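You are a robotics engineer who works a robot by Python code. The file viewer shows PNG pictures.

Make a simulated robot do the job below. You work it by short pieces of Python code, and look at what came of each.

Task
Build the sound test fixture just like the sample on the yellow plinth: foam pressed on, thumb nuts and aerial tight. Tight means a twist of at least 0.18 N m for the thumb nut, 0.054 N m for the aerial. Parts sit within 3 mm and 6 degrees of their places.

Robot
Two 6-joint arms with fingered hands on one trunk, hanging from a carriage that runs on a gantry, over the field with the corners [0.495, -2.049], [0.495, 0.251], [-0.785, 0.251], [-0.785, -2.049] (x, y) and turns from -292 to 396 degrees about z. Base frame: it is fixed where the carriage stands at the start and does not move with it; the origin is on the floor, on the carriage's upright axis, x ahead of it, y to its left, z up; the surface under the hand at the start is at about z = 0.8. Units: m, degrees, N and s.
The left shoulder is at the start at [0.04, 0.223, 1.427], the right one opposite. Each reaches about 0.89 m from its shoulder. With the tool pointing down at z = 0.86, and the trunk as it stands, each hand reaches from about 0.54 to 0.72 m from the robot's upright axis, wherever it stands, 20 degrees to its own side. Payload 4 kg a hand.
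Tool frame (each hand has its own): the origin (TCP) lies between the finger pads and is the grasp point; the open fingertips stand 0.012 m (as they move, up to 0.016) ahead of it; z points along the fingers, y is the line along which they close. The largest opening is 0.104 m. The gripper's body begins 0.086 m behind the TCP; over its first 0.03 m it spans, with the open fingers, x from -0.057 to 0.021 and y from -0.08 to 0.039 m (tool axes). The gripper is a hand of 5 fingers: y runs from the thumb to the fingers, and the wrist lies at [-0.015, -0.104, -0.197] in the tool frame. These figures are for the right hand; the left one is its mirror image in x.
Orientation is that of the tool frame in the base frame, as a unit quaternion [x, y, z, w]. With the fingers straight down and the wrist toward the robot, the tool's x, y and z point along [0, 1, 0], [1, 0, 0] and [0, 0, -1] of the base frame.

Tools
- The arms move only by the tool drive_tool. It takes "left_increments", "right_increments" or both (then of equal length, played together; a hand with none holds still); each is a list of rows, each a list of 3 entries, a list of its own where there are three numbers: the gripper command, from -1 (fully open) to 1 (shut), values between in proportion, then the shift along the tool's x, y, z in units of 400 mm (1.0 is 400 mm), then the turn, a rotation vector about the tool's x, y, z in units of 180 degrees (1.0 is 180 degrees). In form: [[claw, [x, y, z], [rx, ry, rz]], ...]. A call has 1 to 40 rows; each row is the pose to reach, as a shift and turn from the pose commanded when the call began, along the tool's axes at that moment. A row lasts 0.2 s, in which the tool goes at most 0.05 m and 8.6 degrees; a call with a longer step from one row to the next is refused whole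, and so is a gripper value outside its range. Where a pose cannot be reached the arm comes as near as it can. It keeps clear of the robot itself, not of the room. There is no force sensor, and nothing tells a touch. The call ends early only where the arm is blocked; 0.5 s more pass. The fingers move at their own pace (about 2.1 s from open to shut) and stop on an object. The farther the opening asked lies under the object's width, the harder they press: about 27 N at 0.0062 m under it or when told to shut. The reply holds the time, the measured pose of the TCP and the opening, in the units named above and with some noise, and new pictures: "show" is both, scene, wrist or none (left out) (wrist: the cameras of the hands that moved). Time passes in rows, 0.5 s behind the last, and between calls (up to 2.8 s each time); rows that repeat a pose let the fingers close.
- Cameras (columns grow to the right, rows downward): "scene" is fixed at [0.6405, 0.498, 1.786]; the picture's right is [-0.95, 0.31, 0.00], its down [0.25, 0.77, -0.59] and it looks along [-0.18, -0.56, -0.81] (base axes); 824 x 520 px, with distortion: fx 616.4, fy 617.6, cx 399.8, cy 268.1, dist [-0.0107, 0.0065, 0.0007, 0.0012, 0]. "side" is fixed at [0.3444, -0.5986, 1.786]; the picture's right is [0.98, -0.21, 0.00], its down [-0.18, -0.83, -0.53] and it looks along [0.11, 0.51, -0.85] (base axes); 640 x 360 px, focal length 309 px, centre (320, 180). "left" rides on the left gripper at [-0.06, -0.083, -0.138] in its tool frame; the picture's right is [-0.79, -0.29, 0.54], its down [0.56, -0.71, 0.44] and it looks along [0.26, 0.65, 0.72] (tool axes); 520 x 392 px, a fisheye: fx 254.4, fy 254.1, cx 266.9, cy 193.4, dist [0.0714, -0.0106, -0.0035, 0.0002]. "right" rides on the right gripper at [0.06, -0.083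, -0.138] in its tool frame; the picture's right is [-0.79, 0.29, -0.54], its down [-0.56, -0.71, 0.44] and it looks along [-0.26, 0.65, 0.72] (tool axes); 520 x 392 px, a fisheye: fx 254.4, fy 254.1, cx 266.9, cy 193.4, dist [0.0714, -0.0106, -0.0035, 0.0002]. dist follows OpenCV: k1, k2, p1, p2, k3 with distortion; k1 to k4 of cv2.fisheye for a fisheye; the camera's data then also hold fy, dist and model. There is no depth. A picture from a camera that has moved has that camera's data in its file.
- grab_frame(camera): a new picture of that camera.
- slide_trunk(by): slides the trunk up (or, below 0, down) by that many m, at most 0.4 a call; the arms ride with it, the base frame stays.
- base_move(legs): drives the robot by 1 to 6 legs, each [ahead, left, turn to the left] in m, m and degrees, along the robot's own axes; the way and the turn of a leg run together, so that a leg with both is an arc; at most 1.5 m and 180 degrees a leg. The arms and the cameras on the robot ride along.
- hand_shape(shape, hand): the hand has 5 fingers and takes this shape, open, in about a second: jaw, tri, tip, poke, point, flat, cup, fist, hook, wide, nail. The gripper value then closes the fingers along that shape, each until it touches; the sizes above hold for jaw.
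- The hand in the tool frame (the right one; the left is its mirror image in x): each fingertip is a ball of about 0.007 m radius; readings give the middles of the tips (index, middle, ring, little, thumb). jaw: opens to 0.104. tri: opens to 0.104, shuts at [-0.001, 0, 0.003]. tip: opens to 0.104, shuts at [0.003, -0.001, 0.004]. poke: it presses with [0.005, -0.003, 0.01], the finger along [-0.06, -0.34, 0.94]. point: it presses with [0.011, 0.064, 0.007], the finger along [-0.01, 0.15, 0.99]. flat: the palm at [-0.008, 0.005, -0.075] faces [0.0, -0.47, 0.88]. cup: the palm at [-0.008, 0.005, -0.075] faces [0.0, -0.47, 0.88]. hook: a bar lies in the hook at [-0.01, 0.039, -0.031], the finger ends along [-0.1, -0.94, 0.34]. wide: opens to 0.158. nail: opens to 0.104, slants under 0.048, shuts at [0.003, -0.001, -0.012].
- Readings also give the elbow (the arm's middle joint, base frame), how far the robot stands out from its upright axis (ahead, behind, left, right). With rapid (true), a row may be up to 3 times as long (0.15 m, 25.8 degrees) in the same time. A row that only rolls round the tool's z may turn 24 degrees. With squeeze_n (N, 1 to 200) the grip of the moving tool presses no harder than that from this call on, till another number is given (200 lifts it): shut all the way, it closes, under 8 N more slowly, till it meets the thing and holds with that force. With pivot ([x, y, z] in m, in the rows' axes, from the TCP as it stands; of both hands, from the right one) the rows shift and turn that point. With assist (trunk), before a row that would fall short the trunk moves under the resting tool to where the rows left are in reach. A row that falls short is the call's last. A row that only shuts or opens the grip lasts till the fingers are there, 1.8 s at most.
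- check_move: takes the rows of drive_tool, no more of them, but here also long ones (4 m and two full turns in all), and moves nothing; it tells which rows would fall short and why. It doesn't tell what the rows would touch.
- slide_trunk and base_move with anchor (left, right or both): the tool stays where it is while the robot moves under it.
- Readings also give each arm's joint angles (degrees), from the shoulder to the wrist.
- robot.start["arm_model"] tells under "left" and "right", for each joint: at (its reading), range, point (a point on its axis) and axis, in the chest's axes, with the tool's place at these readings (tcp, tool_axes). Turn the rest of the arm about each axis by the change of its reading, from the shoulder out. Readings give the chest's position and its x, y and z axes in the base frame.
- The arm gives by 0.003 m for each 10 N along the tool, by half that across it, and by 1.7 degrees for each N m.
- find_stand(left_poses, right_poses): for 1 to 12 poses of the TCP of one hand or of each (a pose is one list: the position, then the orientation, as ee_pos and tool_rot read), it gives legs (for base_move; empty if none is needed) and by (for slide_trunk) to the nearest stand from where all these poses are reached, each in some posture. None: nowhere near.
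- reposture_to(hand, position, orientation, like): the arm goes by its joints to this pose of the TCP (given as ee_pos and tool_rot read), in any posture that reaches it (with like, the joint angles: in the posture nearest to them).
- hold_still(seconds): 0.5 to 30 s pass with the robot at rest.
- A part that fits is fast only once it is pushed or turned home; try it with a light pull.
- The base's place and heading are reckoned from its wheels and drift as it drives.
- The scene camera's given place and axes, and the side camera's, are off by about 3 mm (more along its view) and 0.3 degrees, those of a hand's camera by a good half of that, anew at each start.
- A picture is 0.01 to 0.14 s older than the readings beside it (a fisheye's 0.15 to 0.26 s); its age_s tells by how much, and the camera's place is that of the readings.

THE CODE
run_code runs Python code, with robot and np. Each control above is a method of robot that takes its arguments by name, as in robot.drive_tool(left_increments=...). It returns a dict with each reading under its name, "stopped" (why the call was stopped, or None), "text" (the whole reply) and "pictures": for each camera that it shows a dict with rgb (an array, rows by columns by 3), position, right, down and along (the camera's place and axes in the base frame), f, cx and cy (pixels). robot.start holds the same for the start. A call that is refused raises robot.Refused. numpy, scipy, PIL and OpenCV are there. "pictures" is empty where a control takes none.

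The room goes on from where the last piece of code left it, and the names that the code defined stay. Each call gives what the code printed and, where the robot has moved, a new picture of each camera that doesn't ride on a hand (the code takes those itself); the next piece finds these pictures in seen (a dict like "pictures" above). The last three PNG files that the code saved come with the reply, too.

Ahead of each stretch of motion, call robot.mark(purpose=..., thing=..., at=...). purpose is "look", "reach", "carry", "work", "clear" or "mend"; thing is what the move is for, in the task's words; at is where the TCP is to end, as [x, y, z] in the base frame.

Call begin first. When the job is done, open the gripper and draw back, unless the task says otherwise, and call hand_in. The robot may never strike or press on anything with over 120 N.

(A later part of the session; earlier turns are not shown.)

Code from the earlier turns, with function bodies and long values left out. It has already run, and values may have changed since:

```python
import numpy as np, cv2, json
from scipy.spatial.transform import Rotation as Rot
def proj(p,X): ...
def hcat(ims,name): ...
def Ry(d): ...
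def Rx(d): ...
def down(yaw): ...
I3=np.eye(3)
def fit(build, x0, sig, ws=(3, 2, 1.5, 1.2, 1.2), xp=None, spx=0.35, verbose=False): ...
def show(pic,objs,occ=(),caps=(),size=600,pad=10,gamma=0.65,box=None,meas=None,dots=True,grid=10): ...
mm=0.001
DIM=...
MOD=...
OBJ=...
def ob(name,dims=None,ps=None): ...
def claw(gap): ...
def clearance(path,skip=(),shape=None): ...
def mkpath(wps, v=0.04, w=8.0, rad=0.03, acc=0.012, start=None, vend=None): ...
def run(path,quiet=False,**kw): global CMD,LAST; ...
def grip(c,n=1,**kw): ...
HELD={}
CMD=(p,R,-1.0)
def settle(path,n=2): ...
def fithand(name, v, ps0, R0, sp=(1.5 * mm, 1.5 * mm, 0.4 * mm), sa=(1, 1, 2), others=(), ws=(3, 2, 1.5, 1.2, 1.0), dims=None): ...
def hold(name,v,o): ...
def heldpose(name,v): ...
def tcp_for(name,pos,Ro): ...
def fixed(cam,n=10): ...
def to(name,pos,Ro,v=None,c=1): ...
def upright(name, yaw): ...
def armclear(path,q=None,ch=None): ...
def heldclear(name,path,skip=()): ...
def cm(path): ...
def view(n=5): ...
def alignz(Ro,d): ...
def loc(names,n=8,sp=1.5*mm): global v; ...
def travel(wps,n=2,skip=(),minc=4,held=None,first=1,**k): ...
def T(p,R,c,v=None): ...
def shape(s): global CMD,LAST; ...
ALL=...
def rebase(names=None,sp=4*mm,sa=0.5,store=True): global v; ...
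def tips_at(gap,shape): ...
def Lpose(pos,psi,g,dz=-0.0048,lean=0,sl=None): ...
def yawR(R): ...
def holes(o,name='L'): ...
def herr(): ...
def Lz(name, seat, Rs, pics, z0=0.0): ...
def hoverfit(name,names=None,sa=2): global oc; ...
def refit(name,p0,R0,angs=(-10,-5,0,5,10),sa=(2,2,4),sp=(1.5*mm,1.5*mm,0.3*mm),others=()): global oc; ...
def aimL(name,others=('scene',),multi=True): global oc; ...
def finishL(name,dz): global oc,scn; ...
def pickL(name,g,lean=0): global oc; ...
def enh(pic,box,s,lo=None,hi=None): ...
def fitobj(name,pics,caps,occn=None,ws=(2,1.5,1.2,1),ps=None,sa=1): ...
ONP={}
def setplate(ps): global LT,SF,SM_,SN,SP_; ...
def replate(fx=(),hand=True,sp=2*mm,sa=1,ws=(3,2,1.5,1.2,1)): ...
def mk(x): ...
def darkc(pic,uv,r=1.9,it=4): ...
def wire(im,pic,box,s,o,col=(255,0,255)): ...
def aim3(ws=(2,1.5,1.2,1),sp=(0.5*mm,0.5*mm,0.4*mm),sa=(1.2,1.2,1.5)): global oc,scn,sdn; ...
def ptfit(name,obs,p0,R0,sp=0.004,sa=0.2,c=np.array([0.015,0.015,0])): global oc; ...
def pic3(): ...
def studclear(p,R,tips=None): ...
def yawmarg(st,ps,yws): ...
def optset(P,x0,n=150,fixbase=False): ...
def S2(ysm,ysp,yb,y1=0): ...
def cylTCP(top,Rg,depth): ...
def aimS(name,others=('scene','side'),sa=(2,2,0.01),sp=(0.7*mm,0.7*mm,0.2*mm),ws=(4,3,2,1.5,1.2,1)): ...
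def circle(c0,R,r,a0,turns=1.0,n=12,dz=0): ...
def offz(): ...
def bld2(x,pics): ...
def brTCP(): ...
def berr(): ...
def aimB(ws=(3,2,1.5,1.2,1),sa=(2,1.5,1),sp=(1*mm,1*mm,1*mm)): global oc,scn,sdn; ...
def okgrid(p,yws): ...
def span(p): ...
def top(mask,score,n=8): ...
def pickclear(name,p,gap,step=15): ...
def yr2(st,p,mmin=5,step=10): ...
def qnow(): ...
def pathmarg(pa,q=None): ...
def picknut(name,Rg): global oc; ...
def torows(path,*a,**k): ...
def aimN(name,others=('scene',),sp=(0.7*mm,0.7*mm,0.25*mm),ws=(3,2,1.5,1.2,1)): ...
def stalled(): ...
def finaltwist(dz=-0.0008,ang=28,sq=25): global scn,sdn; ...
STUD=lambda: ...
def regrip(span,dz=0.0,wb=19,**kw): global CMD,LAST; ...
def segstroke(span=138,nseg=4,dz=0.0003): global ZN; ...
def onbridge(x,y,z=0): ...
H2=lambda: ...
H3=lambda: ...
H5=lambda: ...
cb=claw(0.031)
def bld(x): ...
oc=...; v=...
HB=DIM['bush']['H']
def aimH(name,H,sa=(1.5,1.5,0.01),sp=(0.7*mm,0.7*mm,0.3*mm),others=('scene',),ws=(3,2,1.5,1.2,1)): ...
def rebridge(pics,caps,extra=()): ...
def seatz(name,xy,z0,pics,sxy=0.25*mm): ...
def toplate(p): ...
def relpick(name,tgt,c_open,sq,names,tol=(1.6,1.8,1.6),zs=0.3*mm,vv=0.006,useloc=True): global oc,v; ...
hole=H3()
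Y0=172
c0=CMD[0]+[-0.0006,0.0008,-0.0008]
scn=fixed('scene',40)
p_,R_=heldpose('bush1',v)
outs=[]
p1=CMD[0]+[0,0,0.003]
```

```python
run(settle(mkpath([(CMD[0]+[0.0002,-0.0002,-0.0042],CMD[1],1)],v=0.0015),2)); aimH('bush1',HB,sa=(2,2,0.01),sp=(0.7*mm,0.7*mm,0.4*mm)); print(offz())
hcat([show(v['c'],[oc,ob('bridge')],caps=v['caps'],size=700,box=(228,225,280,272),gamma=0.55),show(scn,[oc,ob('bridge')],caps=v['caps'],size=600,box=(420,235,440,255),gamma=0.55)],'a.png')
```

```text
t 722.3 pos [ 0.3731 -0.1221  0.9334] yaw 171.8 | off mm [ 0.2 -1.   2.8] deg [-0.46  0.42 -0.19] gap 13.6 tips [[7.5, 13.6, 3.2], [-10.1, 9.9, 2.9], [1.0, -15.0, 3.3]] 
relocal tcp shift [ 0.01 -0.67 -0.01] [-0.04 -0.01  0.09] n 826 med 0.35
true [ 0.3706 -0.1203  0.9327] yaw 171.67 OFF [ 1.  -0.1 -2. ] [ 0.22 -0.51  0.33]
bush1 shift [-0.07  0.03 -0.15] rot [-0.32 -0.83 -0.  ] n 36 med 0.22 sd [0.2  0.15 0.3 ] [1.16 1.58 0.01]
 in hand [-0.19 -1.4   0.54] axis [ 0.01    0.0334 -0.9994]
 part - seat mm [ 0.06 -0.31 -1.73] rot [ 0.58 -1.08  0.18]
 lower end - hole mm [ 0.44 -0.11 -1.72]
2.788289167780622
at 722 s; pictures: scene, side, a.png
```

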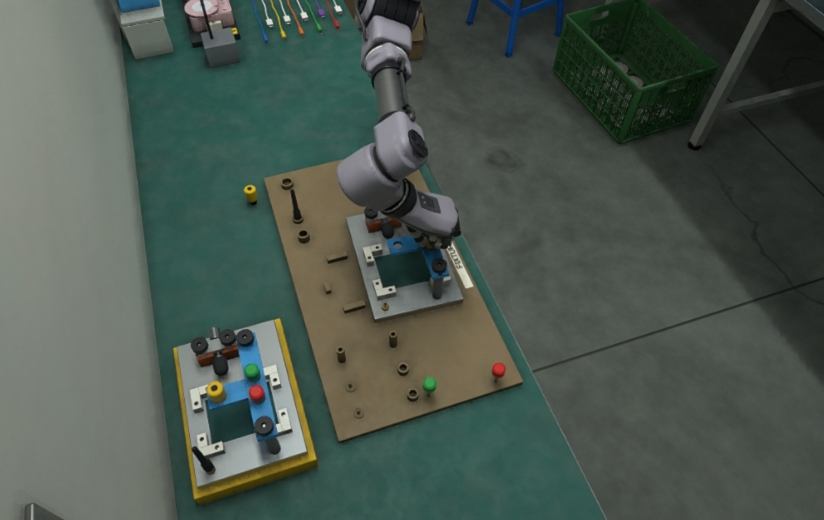

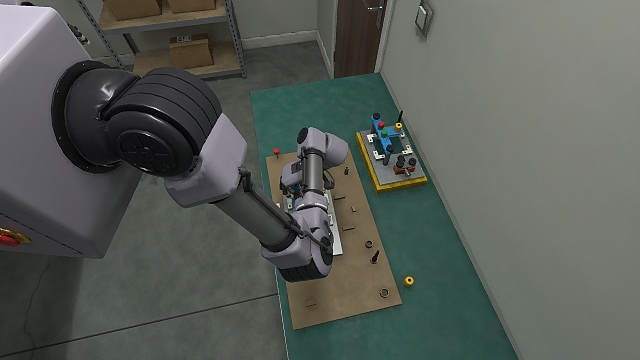

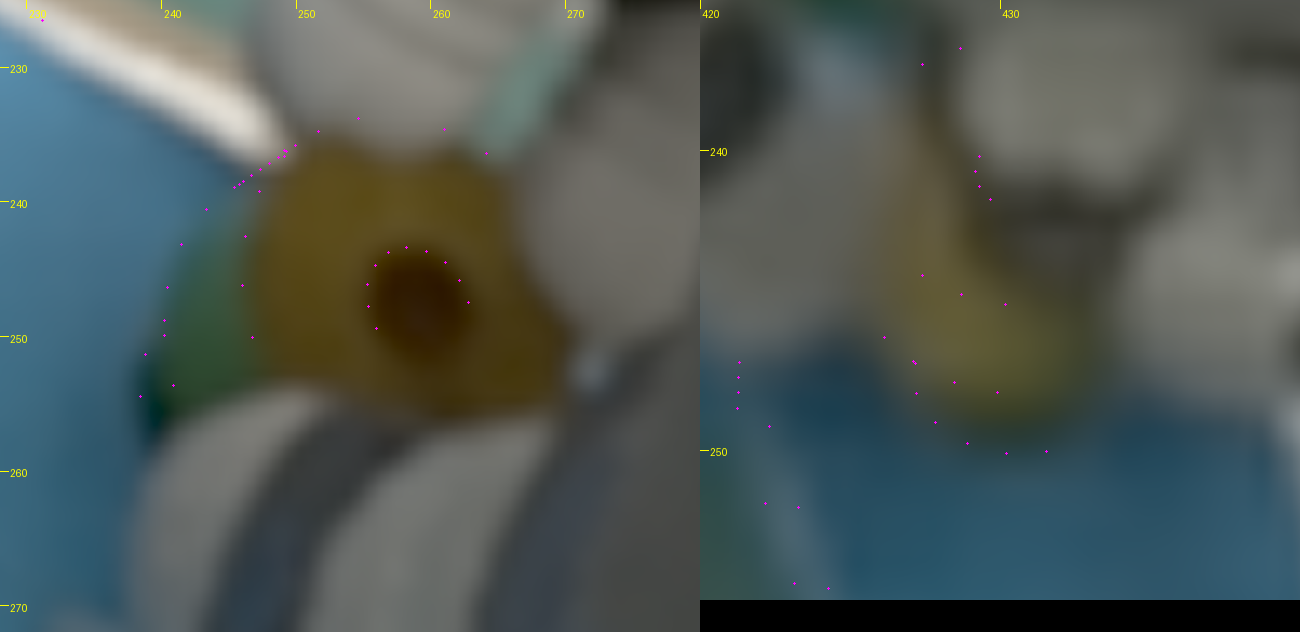

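```python
z0=v['p'][2]
run(settle(mkpath([(CMD[0]+[0,0,-0.004],CMD[1],1)],v=0.003),1)); loc([k for k in ALL if k!='bush1'],10); print('went',(z0-v['p'][2])*1e3)
assert z0-v['p'][2]>0.0027
run(settle(mkpath([(CMD[0]+[0,0,0.9249-v['p'][2]],CMD[1],1)],v=0.003),1)); aimH('bush1',HB,sa=(2,2,0.01),sp=(0.7*mm,0.7*mm,0.4*mm))
assert oc[2][2]-hole[2]<0.0135
robot.mark(purpose='clear',thing='bush',at=(hole+[0,0,0.03]).tolist())
w=(CMD[0],CMD[1],cb); run([w,w],quiet=True)
HELD.pop('bush1'); OBJ['bush1'][1:4]=list(hole+[0,0,0.0085])
loc([k for k in ALL if k!='bush1'],20); scn=fixed('scene',25)
seatz('bush1',hole,hole[2]+0.009,[v['c']]); pz=seatz('bush1',hole,hole[2]+0.009,[v['c'],scn]); OBJ['bush1'][1:4]=list(pz); seatz('bush2',H2(),hole[2]+0.0085,[v['c']])
hcat([show(v['c'],[ob('bush1'),ob('bush2')],[ob('bridge')],caps=v['caps'],size=800,pad=20,gamma=0.6),show(scn,[ob('bush1')],[ob('bridge')],caps=v['caps'],size=500,pad=10)],'a.png')
```

```text
t 723.0 pos [ 0.3725 -0.1216  0.9277] yaw 171.8 | off mm [-0.4 -0.5  1.1] deg [-0.38  0.49 -0.19] gap 13.6 tips [[7.5, 13.6, 3.2], [-10.1, 9.9, 2.9], [1.0, -15.0, 3.3]] 
relocal tcp shift [-0.99 -1.49 -0.05] [-0.06 -0.07  0.09] n 811 med 0.37
true [ 0.3707 -0.1204  0.9291] yaw 171.66 OFF [ 0.8  0.  -2.4] [ 0.26 -0.57  0.34]
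went 3.617298754908904
t 723.8 pos [ 0.3728 -0.1204  0.9245] yaw 171.8 | off mm [-0.1  0.7  2. ] deg [-0.38  0.49 -0.19] gap 13.6 tips [[7.5, 13.6, 3.2], [-10.1, 9.9, 2.9], [-0.6, -14.8, 3.6]] 
relocal tcp shift [-0.12 -0.16  0.47] [0.01 0.   0.15] n 807 med 0.34
true [ 0.3699 -0.1194  0.9247] yaw 171.71 OFF [ 1.7 -1.  -2.2] [ 0.26 -0.55  0.29]
bush1 shift [ 0.26  0.08 -0.02] rot [ 0.69 -1.35 -0.  ] n 42 med 0.31 sd [0.2  0.16 0.32] [1.09 1.35 0.01]
 in hand [-0.32 -1.65  0.55] axis [ 0.0252  0.055  -0.9982]
 part - seat mm [-0.4   0.68 -9.72] rot [ 1.23 -2.4   0.22]
 lower end - hole mm [ 0.46  1.12 -9.69]
relocal tcp shift [ 0.03  0.09 -0.88] [0.02 0.01 0.19] n 767 med 0.35
true [ 0.3704 -0.1192  0.9234] yaw 171.72 OFF [ 1.2 -1.2 -0.9] [ 0.25 -0.47  0.28]
bush1 top over bridge 8.11 sd 0.35 xy [0.29 0.44] n 48 med 0.23
bush1 top over bridge 7.87 sd 0.23 xy [0.05 0.53] n 56 med 0.22
bush2 top over bridge 7.57 sd 0.40 xy [-0.15  0.36] n 56 med 0.37
at 725 s; pictures: scene, side, a.png
```

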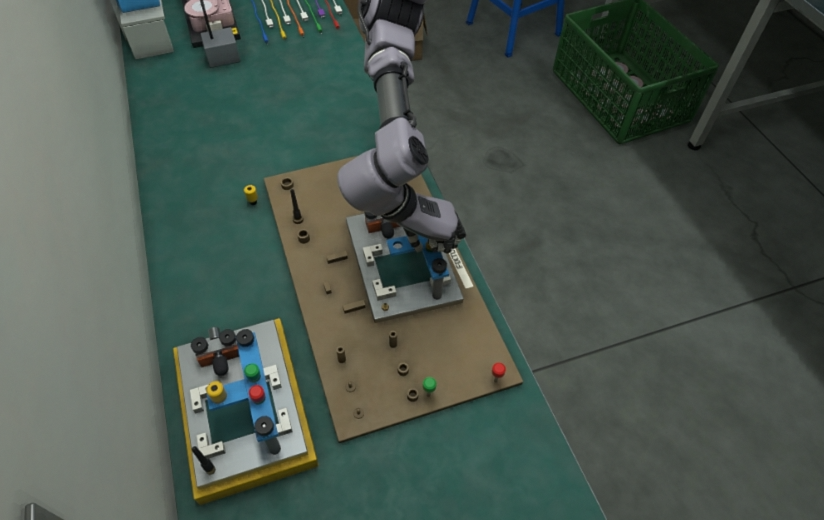

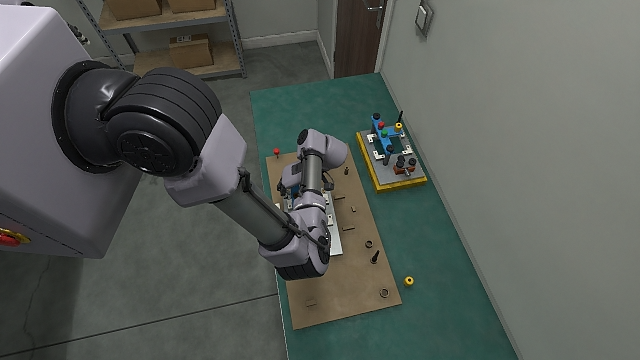

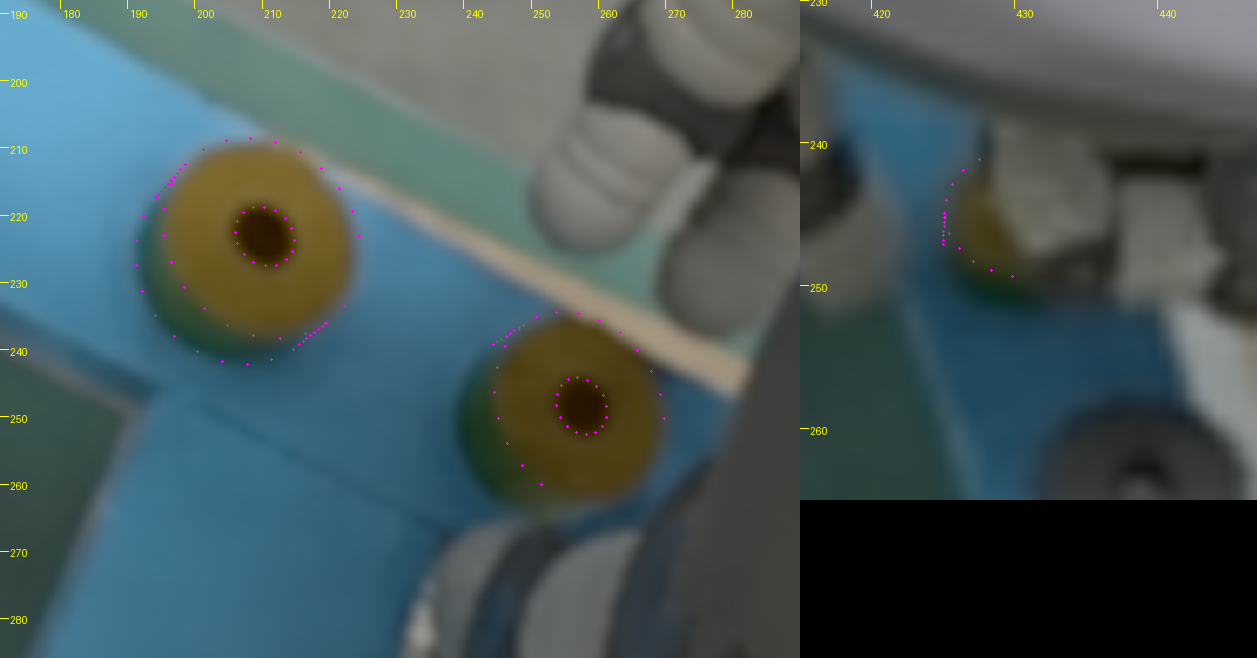

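```python
ONP['bush1']=(toplate(np.r_[pz[:2],hole[2]+0.0081]),0); ONP['bush2']=(np.r_[ONP['bush2'][0][:2],ONP['bush1'][0][2]],0); setplate(OBJ['plate'][1:])
OFFP=np.array([1.2,-0.6,-2.2])*mm; OFFR=I3; cg=claw(0.036)
for yw in (105,115,125):
    Rg=down(yw); pg=cylTCP(OBJ['green'][1:4],Rg,0.006)
    wps=[(CMD[0]+[0,0,0.032],CMD[1],cb),(np.array([0.42,0.0,0.958]),down((172+yw)/2),cg),T(pg+[-0.002,-0.005,0.045],Rg,cg),T(pg+[0,0,0.018],Rg,cg,0.012)]
    pa=mkpath(wps,rad=0.025,w=8.3); c=clearance(pa[3:],('green',)); print(yw,len(pa),pathmarg(pa),cm(pa)[:40],c,armclear(pa)[0],clearance([(pg,Rg,cg)],('green',)),pathmarg(pa+[T(pg,Rg,cg)])[0],clearance(pa[:4]))
```

```text
105 14 (22.8, 6.0, array([ 14.0401,  11.842 ,  64.2373,  39.8106, -51.5782, -50.1438])) every row is in reach {'nut3': np.float64(17.4), 'plate': np.float64(22.0), 'bridge': np.float64(31.8)} 126 {'ringb2': np.float64(33.1), 'stat': np.float64(36.2), 'ringb1': np.float64(38.9)} 22.4 {'bush1': np.float64(7.0), 'bridge': np.float64(7.8), 'nut3': np.float64(16.9)}
115 13 (23.8, 6.5, array([ 17.3811,  13.2232,  59.8419,  46.0379, -56.6396, -62.6679])) every row is in reach {'nut3': np.float64(17.6), 'plate': np.float64(22.8), 'bridge': np.float64(32.0)} 126 {'ringb2': np.float64(31.3), 'stat': np.float64(36.2), 'ringb1': np.float64(38.2)} 23.8 {'bush1': np.float64(6.9), 'bridge': np.float64(7.5), 'nut3': np.float64(16.6)}
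125 12 (23.8, 8.5, array([ 21.6584,  14.0395,  53.6375,  50.1276, -61.8388, -74.7423])) every row is in reach {'nut3': np.float64(17.8), 'plate': np.float64(24.5), 'bridge': np.float64(32.1)} 126 {'ringb2': np.float64(29.8), 'stat': np.float64(36.2), 'ringb1': np.float64(38.4)} 23.8 {'bush1': np.float64(7.0), 'bridge': np.float64(7.8), 'nut3': np.float64(16.5)}
at 725 s; pictures: scene, side
```

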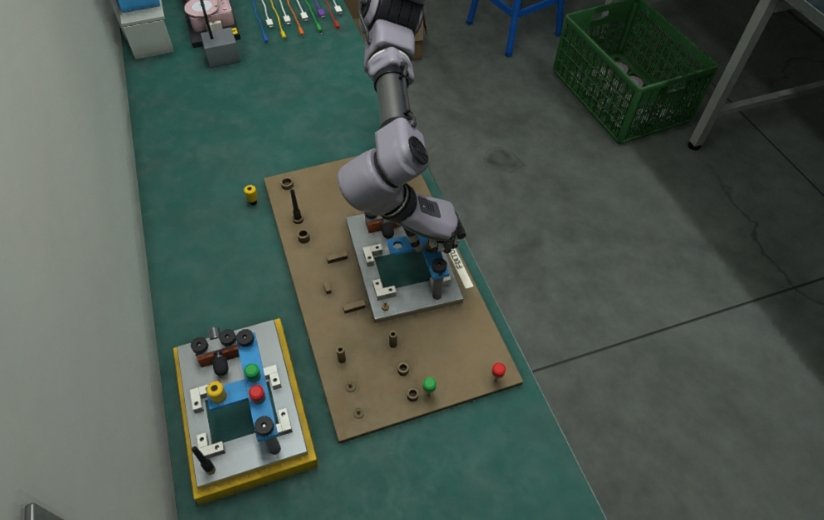

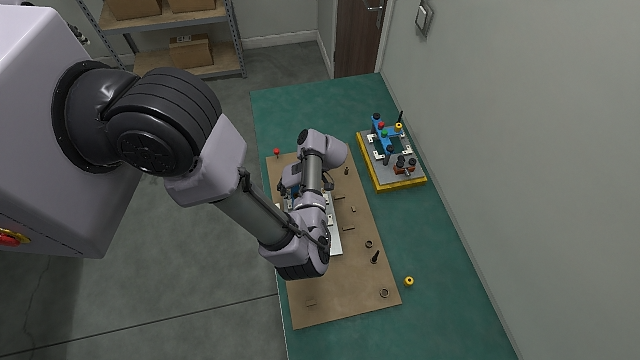

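```python
yw=120; Rg=down(yw); pg=cylTCP(OBJ['green'][1:4],Rg,0.006)
wps=[(CMD[0]+[0,0,0.032],CMD[1],cb),(np.array([0.42,0.0,0.958]),down((172+yw)/2),cg),T(pg+[-0.002,-0.005,0.045],Rg,cg),T(pg+[0,0,0.018],Rg,cg,0.012)]
robot.mark(purpose='reach',thing='green plunger',at=pg.tolist())
travel(wps,rad=0.025,w=8.3,skip=('green',),first=3,minc=8)
im=hoverfit('green',sa=0.01); print((v['p']-pg)*1e3, OBJ['green'])
o1=fithand('green',v,np.array(OBJ['green'][1:4]),I3,sp=(3*mm,3*mm,4*mm),sa=(.01,.01,.01)); print(o1[2], (v['R'].T@(o1[2]-v['p'])*1e3).round(2))
hcat([im,show(v['c'],[ob('green')],caps=v['caps'],size=600,pad=25,gamma=0.6)],'a.png')
```

```text
rows 15 every row is in reach hand {'nut3': 17.5, 'plate': 22.2, 'bridge': 31.9} held None arm 125 step 7.0 q [19.0, 14.0, 57.0, 48.0, -59.0, -69.0]
t 728.4 pos [0.4531 0.1005 0.8782] yaw 119.9 | off mm [-1.2 -0.4  1. ] deg [-0.09  0.33 -0.09] gap 36.0 tips [[8.3, 25.0, 4.5], [-10.8, 24.8, 3.1], [-0.4, -25.8, 2.4]] 
relocal tcp shift [ 0.36 -0.92  2.2 ] [ 0.15 -0.13  0.04] n 172 med 0.35
true [0.4507 0.1024 0.8796] yaw 119.74 OFF [ 3.2 -0.  -2.4] [0.01 0.04 0.26]
green shift [0.88 1.58 0.04] rot [-0. -0.  0.] n 42 med 0.24 sd [0.11 0.17 0.2 ] [0.01 0.01 0.01]
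[-2.     -0.5912 18.1838] ['plunger', np.float64(0.4551682479606905), np.float64(0.1049159412670405), np.float64(0.8639550194792075), -0.00044903451780300155]
green shift [ 0.01 -0.89  1.48] rot [ 0. -0.  0.] n 41 med 0.17 sd [0.11 0.68 1.09] [0.01 0.01 0.01]
[0.4552 0.104  0.8654] [-4.64 -0.81 14.17]
at 728 s; pictures: scene, side, a.png
```

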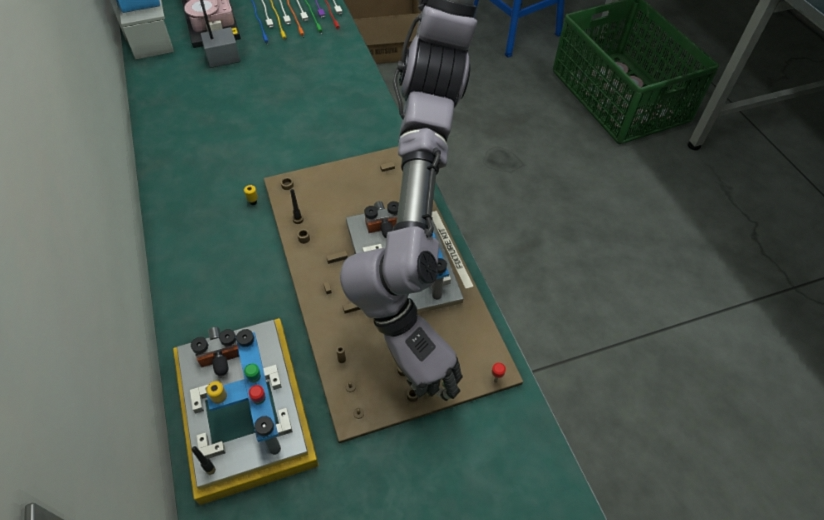

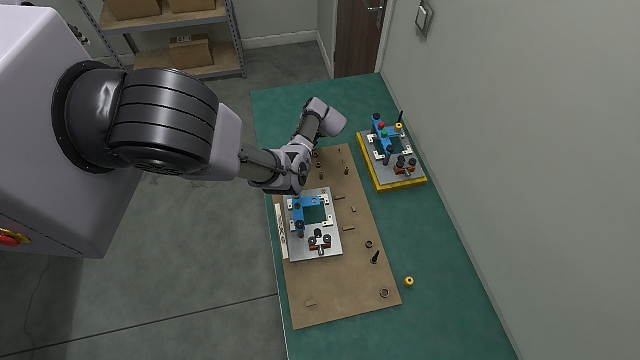

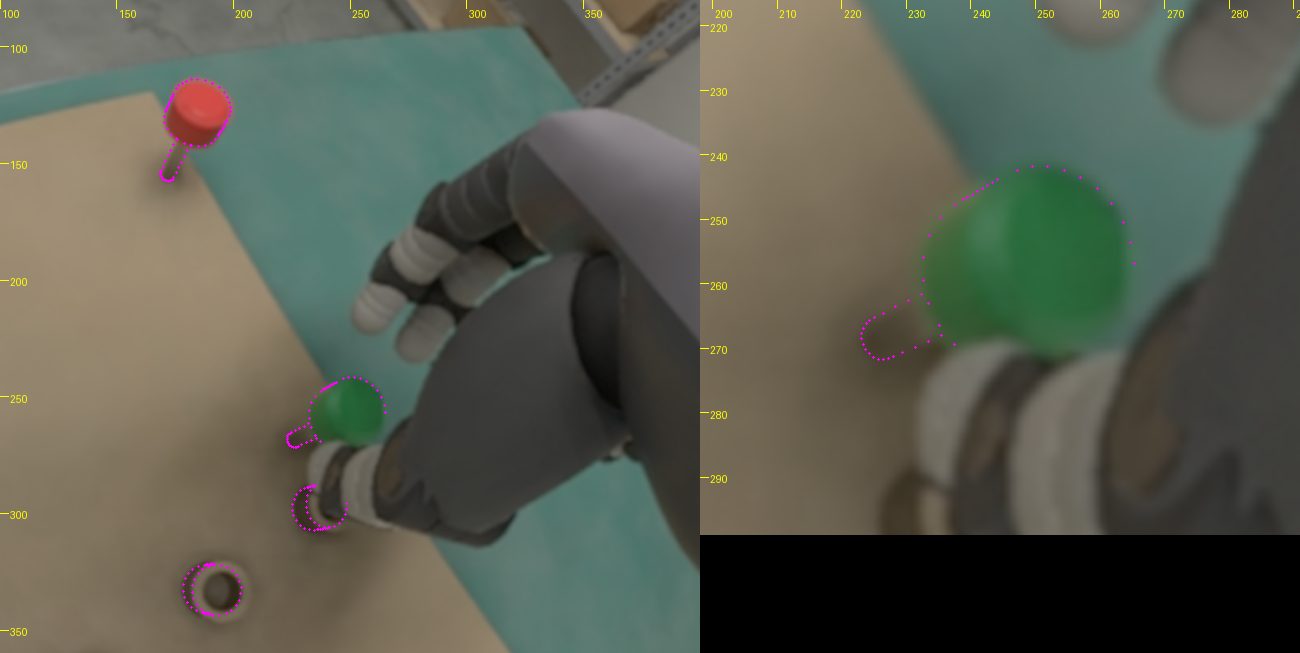

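```python
OBJ['green'][1:4]=list(0.7*np.array(OBJ['green'][1:4],float)+0.3*o1[2])
relpick('green',np.array([-1.2,-0.8,-2.5])*mm,cg,8,ALL,tol=(1.2,1.5,2.0))
```

```text
move [  3.    2.3 -17.7]
relocal tcp shift [ 0.7  -1.51  1.1 ] [ 0.25 -0.04  0.04] n 163 med 0.37
true [0.4549 0.1051 0.8629] yaw 119.82 OFF [ 2.1 -0.4 -3.4] [0.15 0.06 0.18]
green shift [-0.09 -0.05 -0.06] rot [-0.  0. -0.] n 47 med 0.27 sd [0.09 0.21 0.28] [0.01 0.01 0.01]
in tool [ 0.08 -0.59 -1.46]
relocal tcp shift [ 1.47 -0.3   2.22] [ 0.23 -0.05  0.12] n 155 med 0.33
true [0.4552 0.1047 0.8618] yaw 119.78 OFF [ 0.9 -0.3 -3. ] [0.11 0.02 0.22]
green shift [-0.46 -0.1   0.01] rot [-0. -0. -0.] n 49 med 0.22 sd [0.09 0.21 0.27] [0.01 0.01 0.01]
in tool [ 0.53  0.08 -2.61]
Traceback (most recent call last):
  File "code282", line 2, in <module>
    relpick('green',np.array([-1.2,-0.8,-2.5])*mm,cg,8,ALL,tol=(1.2,1.5,2.0))
    ~~~~~~~^^^^^^^^^^^^^^^^^^^^^^^^^^^^^^^^^^^^^^^^^^^^^^^^^^^^^^^^^^^^^^^^^^
  File "code272", line 10, in relpick
    assert it==0 and np.abs(e).max()<0.004,'off'
           ^^^^^^^^^^^^^^^^^^^^^^^^^^^^^^^
AssertionError: off
at 730 s; pictures: scene, side
```

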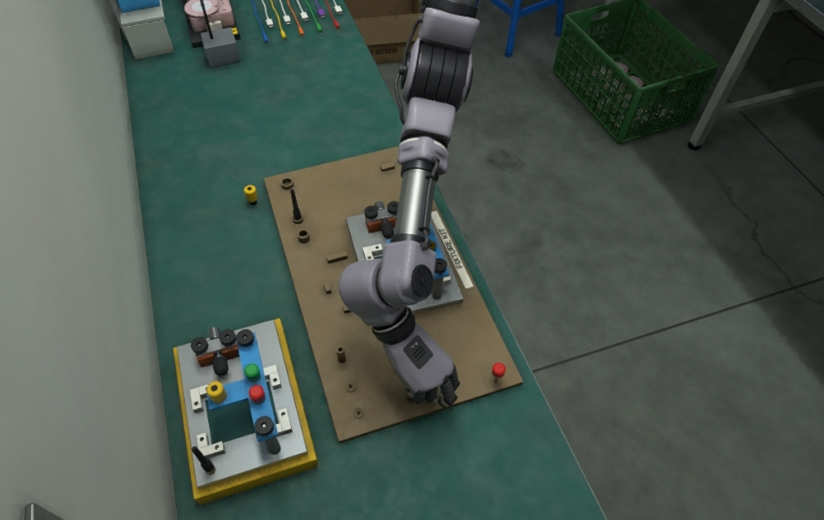

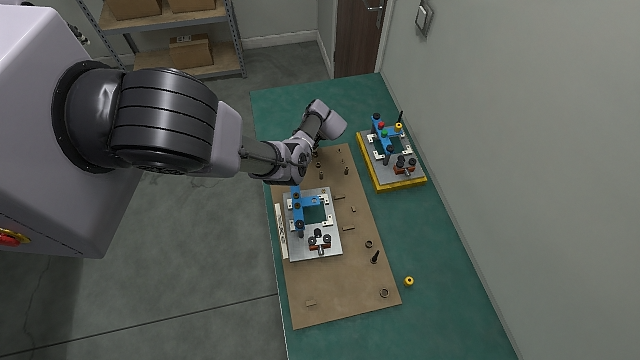

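```python
w=(CMD[0]+v['R']@np.array([0.0012,0.0005,0]),CMD[1],cg); run([w,w],quiet=True)
loc([k for k in ALL if k!='green'],15); o=fithand('green',v,np.array(OBJ['green'][1:4],float),I3,sp=(2*mm,2*mm,0.3*mm),sa=(.01,.01,.01)); a=v['R'].T@(o[2]-v['p']); print('in tool',(a*1e3).round(2))
assert abs(a[0]+0.0011)<0.0014 and abs(a[1]+0.0006)<0.0016
grip(1,n=3,squeeze_n=8); loc([k for k in ALL if k!='green'],30)
oc=fithand('green',v,o[2],I3,sp=(1.5*mm,1.5*mm,0.3*mm),sa=(2,2,.01)); hold('green',v,oc)
show(v['c'],[oc],caps=v['caps'],size=700,pad=15,gamma=0.6).save('a.png')
```

```text
relocal tcp shift [ 0.9  -1.18  2.06] [ 0.19 -0.03  0.06] n 159 med 0.31
true [0.4533 0.1048 0.8608] yaw 119.80 OFF [ 1.5 -0.5 -2. ] [0.12 0.03 0.2 ]
green shift [-0.19 -0.09  0.02] rot [-0. -0.  0.] n 47 med 0.34 sd [0.1  0.22 0.28] [0.01 0.01 0.01]
in tool [-1.37 -1.02 -3.59]
t 733.1 pos [0.456 0.102 0.859] yaw 119.9 | off mm [ 0.9 -0.7  0.2] deg [-0.06  0.22 -0.09] gap 16.3 tips [[6.8, 15.8, 3.9], [-10.2, 14.2, 4.7], [0.3, -16.4, 2.7]] 
relocal tcp shift [ 1.03 -0.45  2.35] [0.15 0.   0.04] n 176 med 0.32
true [0.4535 0.1052 0.861 ] yaw 119.82 OFF [ 1.3 -0.9 -2.2] [ 0.16 -0.02  0.18]
green shift [-0.49  0.92  0.05] rot [-1.62 -0.91 -0.  ] n 33 med 0.17 sd [0.17 0.31 0.29] [0.39 0.32 0.01]
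 in hand [-0.95 -0.25 -3.51] axis [ 0.0014  0.0302 -0.9995]
at 733 s; pictures: scene, side, a.png
```

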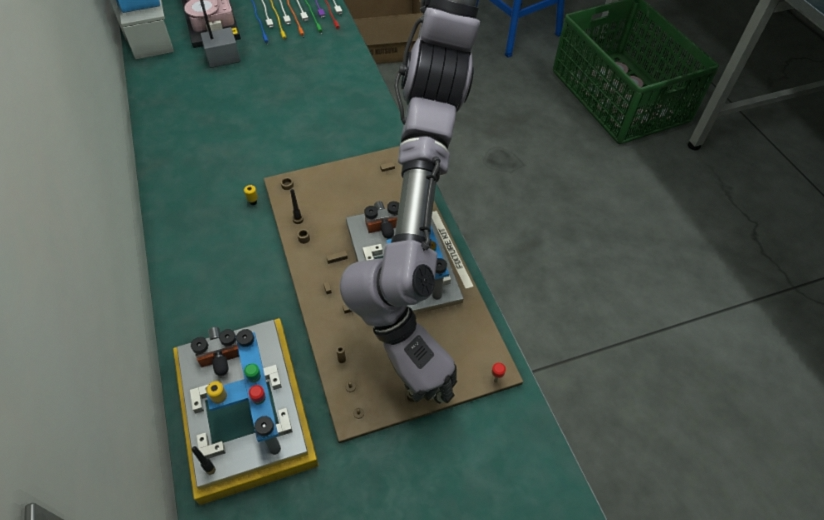

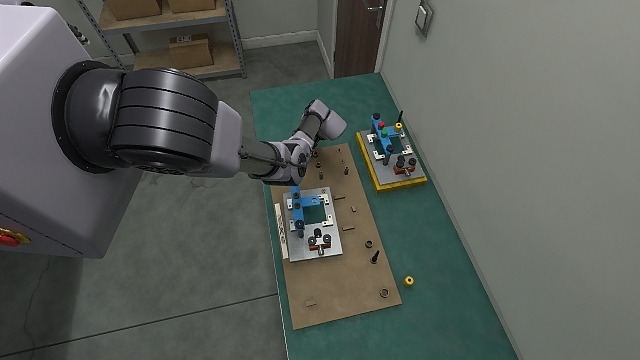

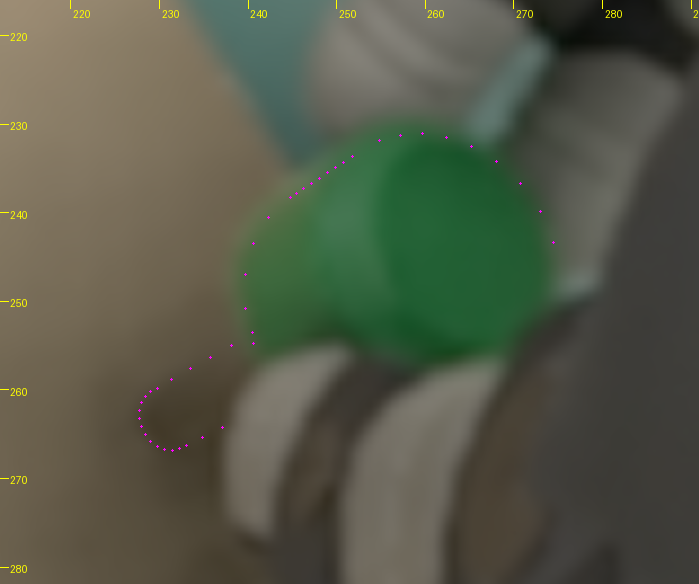

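```python
HP=DIM['plunger']['H']; hole=np.array(OBJ['bush2'][1:4],float); Y0=172; Rs=upright('green',Y0); OFFP=np.array([1.0,-0.2,-1.8])*mm; OFFR=I3
hv=to('green',hole+[0,0,HP+0.005],Rs)
wps=[(CMD[0]+[0,0,0.04],CMD[1],1),(np.array([0.425,-0.02,0.985]),down(140),1),(hv[0]+[0.01,0.02,0.016],hv[1],1),(hv[0]+[0,0,0.010],hv[1],1),hv+(0.008,)]
pa=mkpath(wps,rad=0.03,w=8.3); print(len(pa),pathmarg(pa),cm(pa)[:60],clearance(pa[2:]),heldclear('green',pa[2:-3]))
m=pathmarg(pa); assert m[0]>4 and m[1]<22
robot.mark(purpose='carry',thing='green plunger',at=tcp_for('green',hole+[0,0,0.014],Rs)[0].tolist())
travel(wps,rad=0.03,w=8.3,held='green',first=2,minc=5)
def aimP(name,bush,sa=(1.5,1.5,0.01),sp=(0.7*mm,0.7*mm,0.3*mm)):
    aimH(name,HP,sa=sa,sp=sp); tip=oc[2]-oc[1][:,2]*HP
    uv=proj(v['c'],tip[None])[0].astype(int); us=proj(scn,tip[None])[0].astype(int); ex=[oc,ob(bush)]
    hcat([show(v['c'],ex,[ob('bridge')],caps=v['caps'],size=700,box=(uv[0]-22,uv[1]-32,uv[0]+38,uv[1]+22),gamma=0.55),show(scn,ex,[ob('bridge')],caps=v['caps'],size=630,box=(us[0]-12,us[1]-22,us[0]+12,us[1]+10),gamma=0.55)],'a.png')
aimP('green','bush2')
```

```text
14 (24.4, 10.7, array([-21.7949,  36.2209, 113.2111,  72.0811, -85.5827, -88.57  ])) every row is in reach {'bush2': np.float64(38.3), 'bush1': np.float64(42.1), 'bridge': np.float64(46.0)} {'nut3': 19.4, 'bush1': 19.8, 'bush2': 20.8}
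rows 16 every row is in reach hand {'bush2': 38.3, 'bush1': 42.1, 'bridge': 46.0} held {'bush2': 3.2, 'bridge': 11.3, 'nut3': 19.4} arm 134 step 11.0 q [-22.0, 36.0, 113.0, 72.0, -86.0, -89.0]
t 736.6 pos [ 0.3703 -0.1582  0.9705] yaw 172.0 | off mm [-1.4 -0.4  0.3] deg [-0.19  0.23 -0.02] gap 14.1 tips [[6.8, 15.8, 3.9], [-10.4, 13.5, 3.6], [-0.3, -15.0, 3.0]] 
relocal tcp shift [ 0.44  0.13 -0.64] [-0.02 -0.02  0.04] n 788 med 0.36
true [ 0.3684 -0.1573  0.9718] yaw 171.86 OFF [ 1.8  0.1 -1.5] [ 0.14 -0.29  0.13]
green shift [-0.47 -2.1   0.43] rot [ 0.62 -0.47 -0.  ] n 72 med 0.24 sd [0.2  0.14 0.19] [0.26 0.27 0.01]
 in hand [ 1.2  -0.06 -3.93] axis [ 0.0133  0.0368 -0.9992]
 part - seat mm [-1.28 -2.43  5.11] rot [ 0.48 -0.18 -0.13]
 lower end - hole mm [-1.13 -2.02  5.11]
at 737 s; pictures: scene, side, a.png
```

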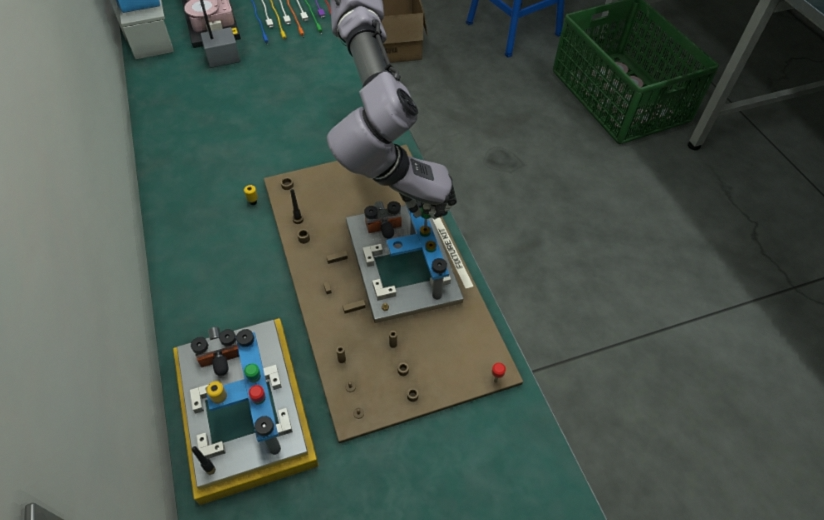

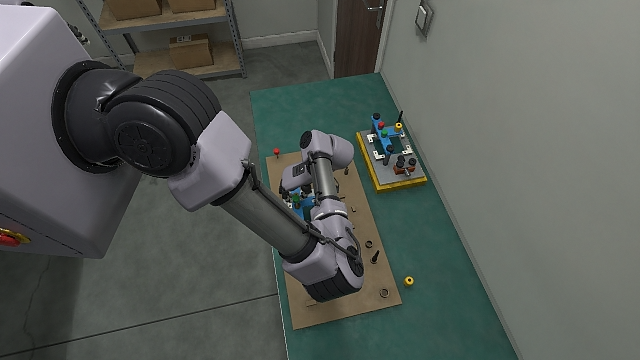

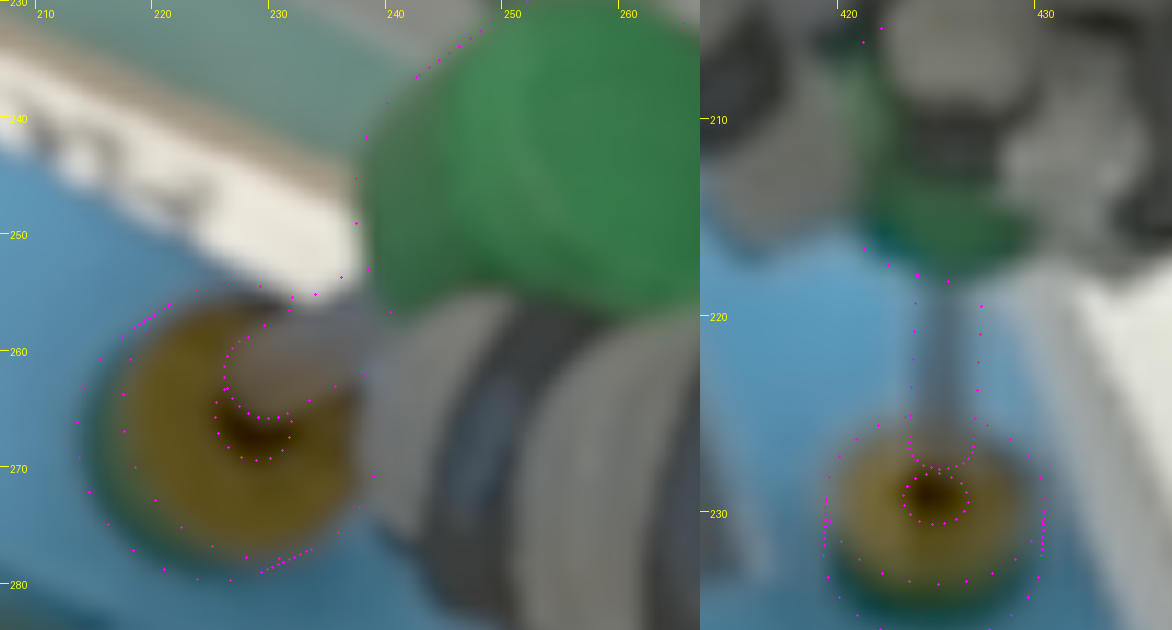

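```python
run(settle(mkpath([(CMD[0]+[0.0009,0.0017,-0.003],CMD[1],1)],v=0.002),2))
def relP(name,bush):
    aimP(name,bush)
    pr=MOD['bush'](DIM['bush']); occ=[ob('bridge'),oc]; b0=np.array(OBJ[bush][1:4],float); tip=oc[2]-oc[1][:,2]*HP
    for nm,q in (('hand',v['c']),('scene',scn)):
        x,inf=fit(lambda x:[(q,[(pr,I3,b0+[x[0],x[1],0])],occ,v['caps'])],np.zeros(2),[1*mm]*2,(2,1.5,1.2,1)); print('  bush by',nm,(x*1e3).round(2),inf['n'],'-> tip',((tip-b0-[x[0],x[1],0])*1e3).round(2))
relP('green','bush2')
```

```text
t 737.6 pos [ 0.372  -0.1552  0.9673] yaw 172.0 | off mm [-0.6  0.9  0.1] deg [-0.19  0.23 -0.02] gap 16.2 tips [[7.0, 16.1, 3.6], [-9.8, 13.8, 2.5], [0.6, -15.4, 3.2]] 
relocal tcp shift [ 0.52 -0.39  0.79] [-0.05 -0.16  0.08] n 779 med 0.39
true [ 0.37   -0.1546  0.9679] yaw 171.87 OFF [ 1.2 -0.8 -0.6] [ 0.15 -0.22  0.12]
green shift [-0.32  0.11 -0.17] rot [-1.02 -1.08 -0.  ] n 64 med 0.27 sd [0.2  0.15 0.21] [0.31 0.33 0.01]
 in hand [ 1.13  0.26 -3.75] axis [-0.0017  0.058  -0.9983]
 part - seat mm [-0.03  0.32  1.11] rot [-0.55 -1.33 -0.11]
 lower end - hole mm [ 1.11 -0.16  1.12]
  bush by hand [-0.36 -0.54] 48 -> tip [1.47 0.38 1.12]
  bush by scene [-0.11 -0.03] 56 -> tip [ 1.22 -0.13  1.12]
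at 738 s; pictures: scene, side, a.png
```

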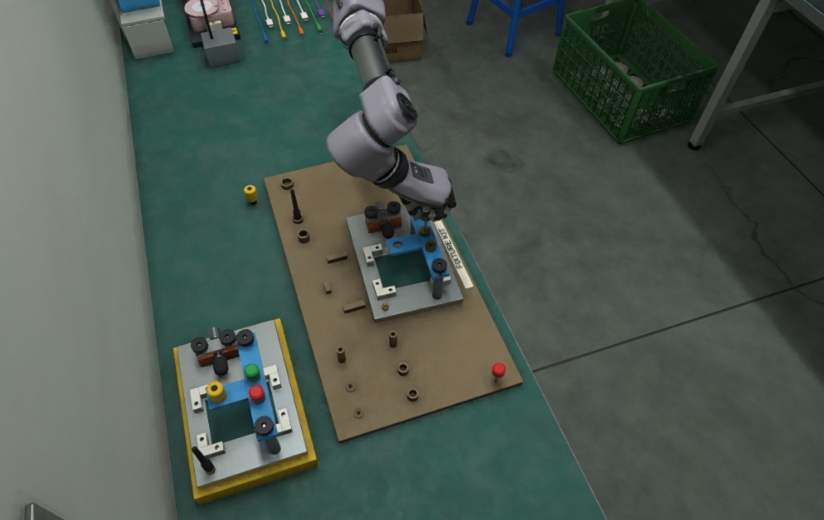

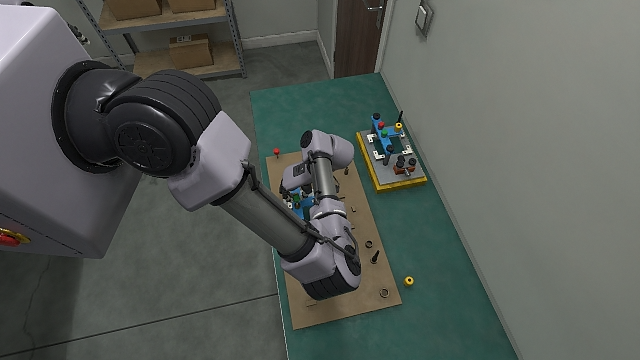

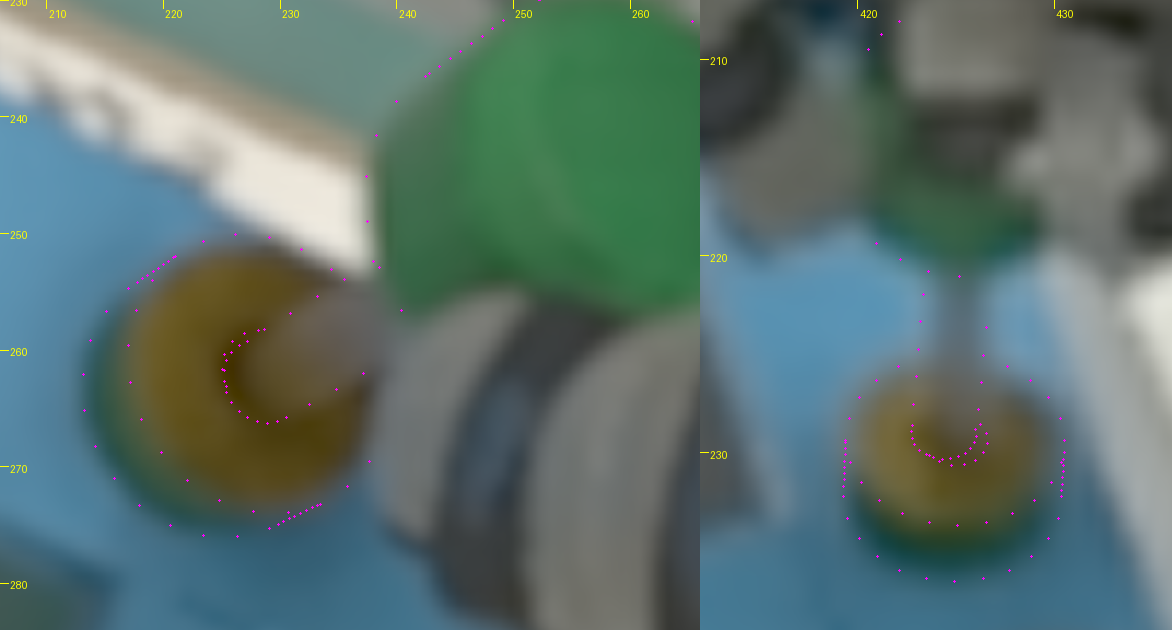

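```python
loc([k for k in ALL if k!='green'],40); scn=fixed('scene',60)
d0=dict(DIM['plunger']); Rh=alignz(HELD['green'][1],np.array([0.0133,0.0368,-0.9992])); R0=v['R']@Rh; p0=v['p']+v['R']@HELD['green'][0]
occ=[ob(k) for k in OBJ if k!='green']
def bld(x):
    d=dict(d0); d.update(r2=0.0026+x[5],H=d0['H']+x[6]); o=(MOD['plunger'](d),Rot.from_rotvec(np.radians([x[3],x[4],0])).as_matrix()@R0,p0+x[:3])
    return [(q,[o],occ,v['caps']) for q in (v['c'],scn)]
x,inf=fit(bld,np.zeros(7),[0.5*mm,0.5*mm,0.3*mm,0.7,0.7,0.3*mm,1*mm],(1.2,1.2,1,1,1)); print((x*[1e3,1e3,1e3,1,1,1e3,1e3]).round(2),inf['n'],inf['med'],(inf['sd']*[1e3,1e3,1e3,1,1,1e3,1e3]).round(2))
o=bld(x)[0][1][0]; tip=o[2]-o[1][:,2]*(d0['H']+x[6]); print('tip',((tip-hole)*1e3).round(2),'axis',o[1][:,2])
uv=proj(v['c'],tip[None])[0].astype(int); us=proj(scn,tip[None])[0].astype(int); ex=[o,ob('bush2')]
hcat([show(v['c'],ex,[ob('bridge')],caps=v['caps'],size=700,box=(uv[0]-18,uv[1]-22,uv[0]+22,uv[1]+18),gamma=0.55),show(scn,ex,[ob('bridge')],caps=v['caps'],size=700,box=(us[0]-10,us[1]-14,us[0]+10,us[1]+8),gamma=0.55)],'a.png')
```

```text
relocal tcp shift [ 0.52 -0.4   0.77] [-0.05 -0.17  0.08] n 780 med 0.39
true [ 0.37   -0.1546  0.9679] yaw 171.87 OFF [ 1.2 -0.8 -0.6] [ 0.15 -0.22  0.12]
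[ 0.21 -0.15  0.11  0.25 -0.1   0.23 -1.5 ] 66 0.1776032816773251 [0.19 0.14 0.21 0.29 0.34 0.11 0.49]
tip [0.47 0.76 2.71] axis [-0.0061 -0.0127  0.9999]
at 738 s; pictures: a.png
```

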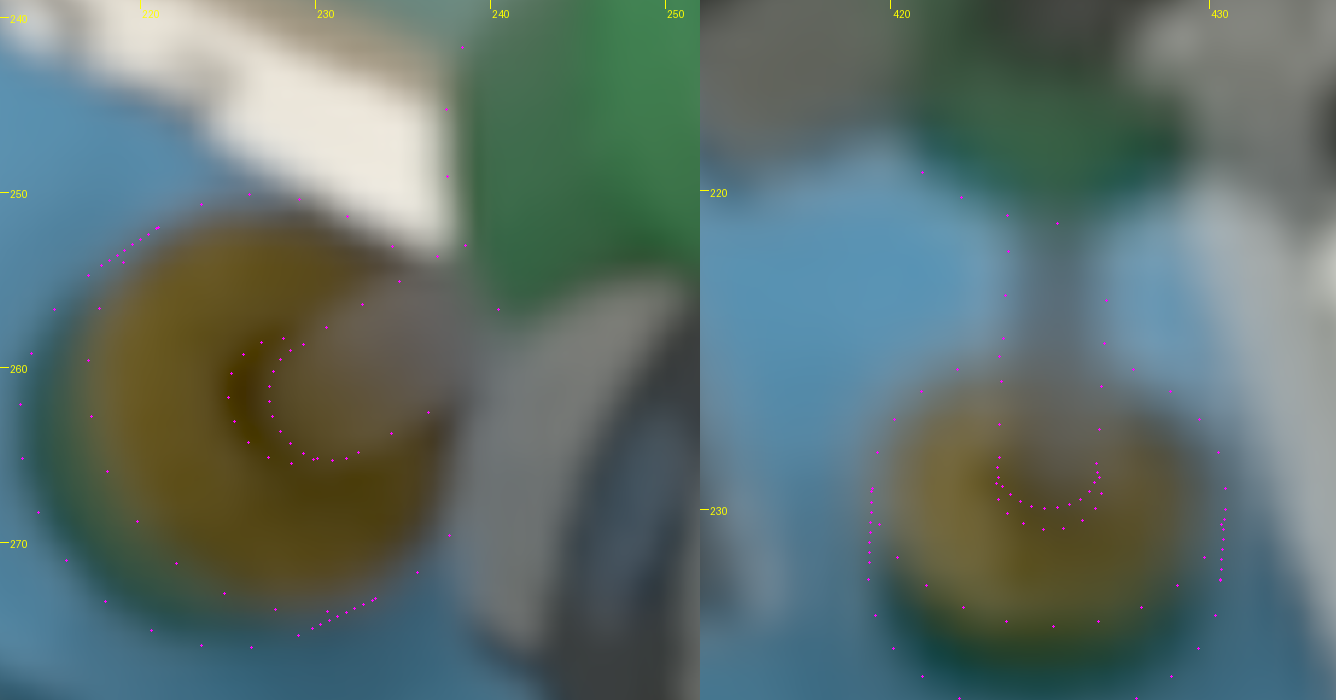

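```python
DIM['plunger'].update(r2=0.00275,H=0.0478); HP=0.0478; hold('green',v,(o[0],o[1],o[2]))
def aimP2(name,bush,sa=0.4,sp=(0.6*mm,0.6*mm,0.2*mm),n=30):
    global oc,scn
    loc([k for k in ALL if k!=name],n); scn=fixed('scene',n+10)
    oc=fithand(name,v,*heldpose(name,v),sp=sp,sa=(sa,sa,0.01),others=[scn],ws=(1.5,1.2,1,1)); hold(name,v,oc); tip=oc[2]-oc[1][:,2]*HP
    print('tip',((tip-hole)*1e3).round(2),'axis',oc[1][:,2])
    uv=proj(v['c'],hole[None])[0].astype(int); us=proj(scn,hole[None])[0].astype(int); ex=[oc,ob(bush)]
    hcat([show(v['c'],ex,[ob('bridge')],caps=v['caps'],size=700,box=(uv[0]-18,uv[1]-22,uv[0]+22,uv[1]+18),gamma=0.55),show(scn,ex,[ob('bridge')],caps=v['caps'],size=700,box=(us[0]-10,us[1]-14,us[0]+10,us[1]+8),gamma=0.55)],'a.png')
    return tip-hole
run(settle(mkpath([(CMD[0]+[-0.0002,-0.0007,-0.0012],CMD[1],1)],v=0.001),2)); e=aimP2('green','bush2')
```

```text
in hand [ 1.25  0.04 -3.87] axis [ 0.0179  0.0379 -0.9991]
t 738.4 pos [ 0.3731 -0.1572  0.9669] yaw 172.0 | off mm [ 0.7 -0.4  0.9] deg [-0.35  0.24 -0.02] gap 16.5 tips [[7.0, 16.1, 3.6], [-10.5, 11.0, 3.1], [0.6, -15.4, 3.2]] 
relocal tcp shift [ 0.59 -0.96 -0.29] [ 0.09 -0.14 -0.01] n 777 med 0.37
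true [ 0.3699 -0.1554  0.967 ] yaw 171.86 OFF [ 1.1 -0.8 -1. ] [ 0.16 -0.24  0.14]
green shift [-0.31 -0.09  0.04] rot [-0.31 -0.2  -0.  ] n 59 med 0.35 sd [0.16 0.12 0.16] [0.31 0.29 0.01]
 in hand [ 1.39  0.34 -3.9 ] axis [ 0.013   0.0421 -0.999 ]
tip [ 0.17 -0.32  1.68] axis [-0.0092 -0.0071  0.9999]
at 738 s; pictures: scene, side, a.png
```

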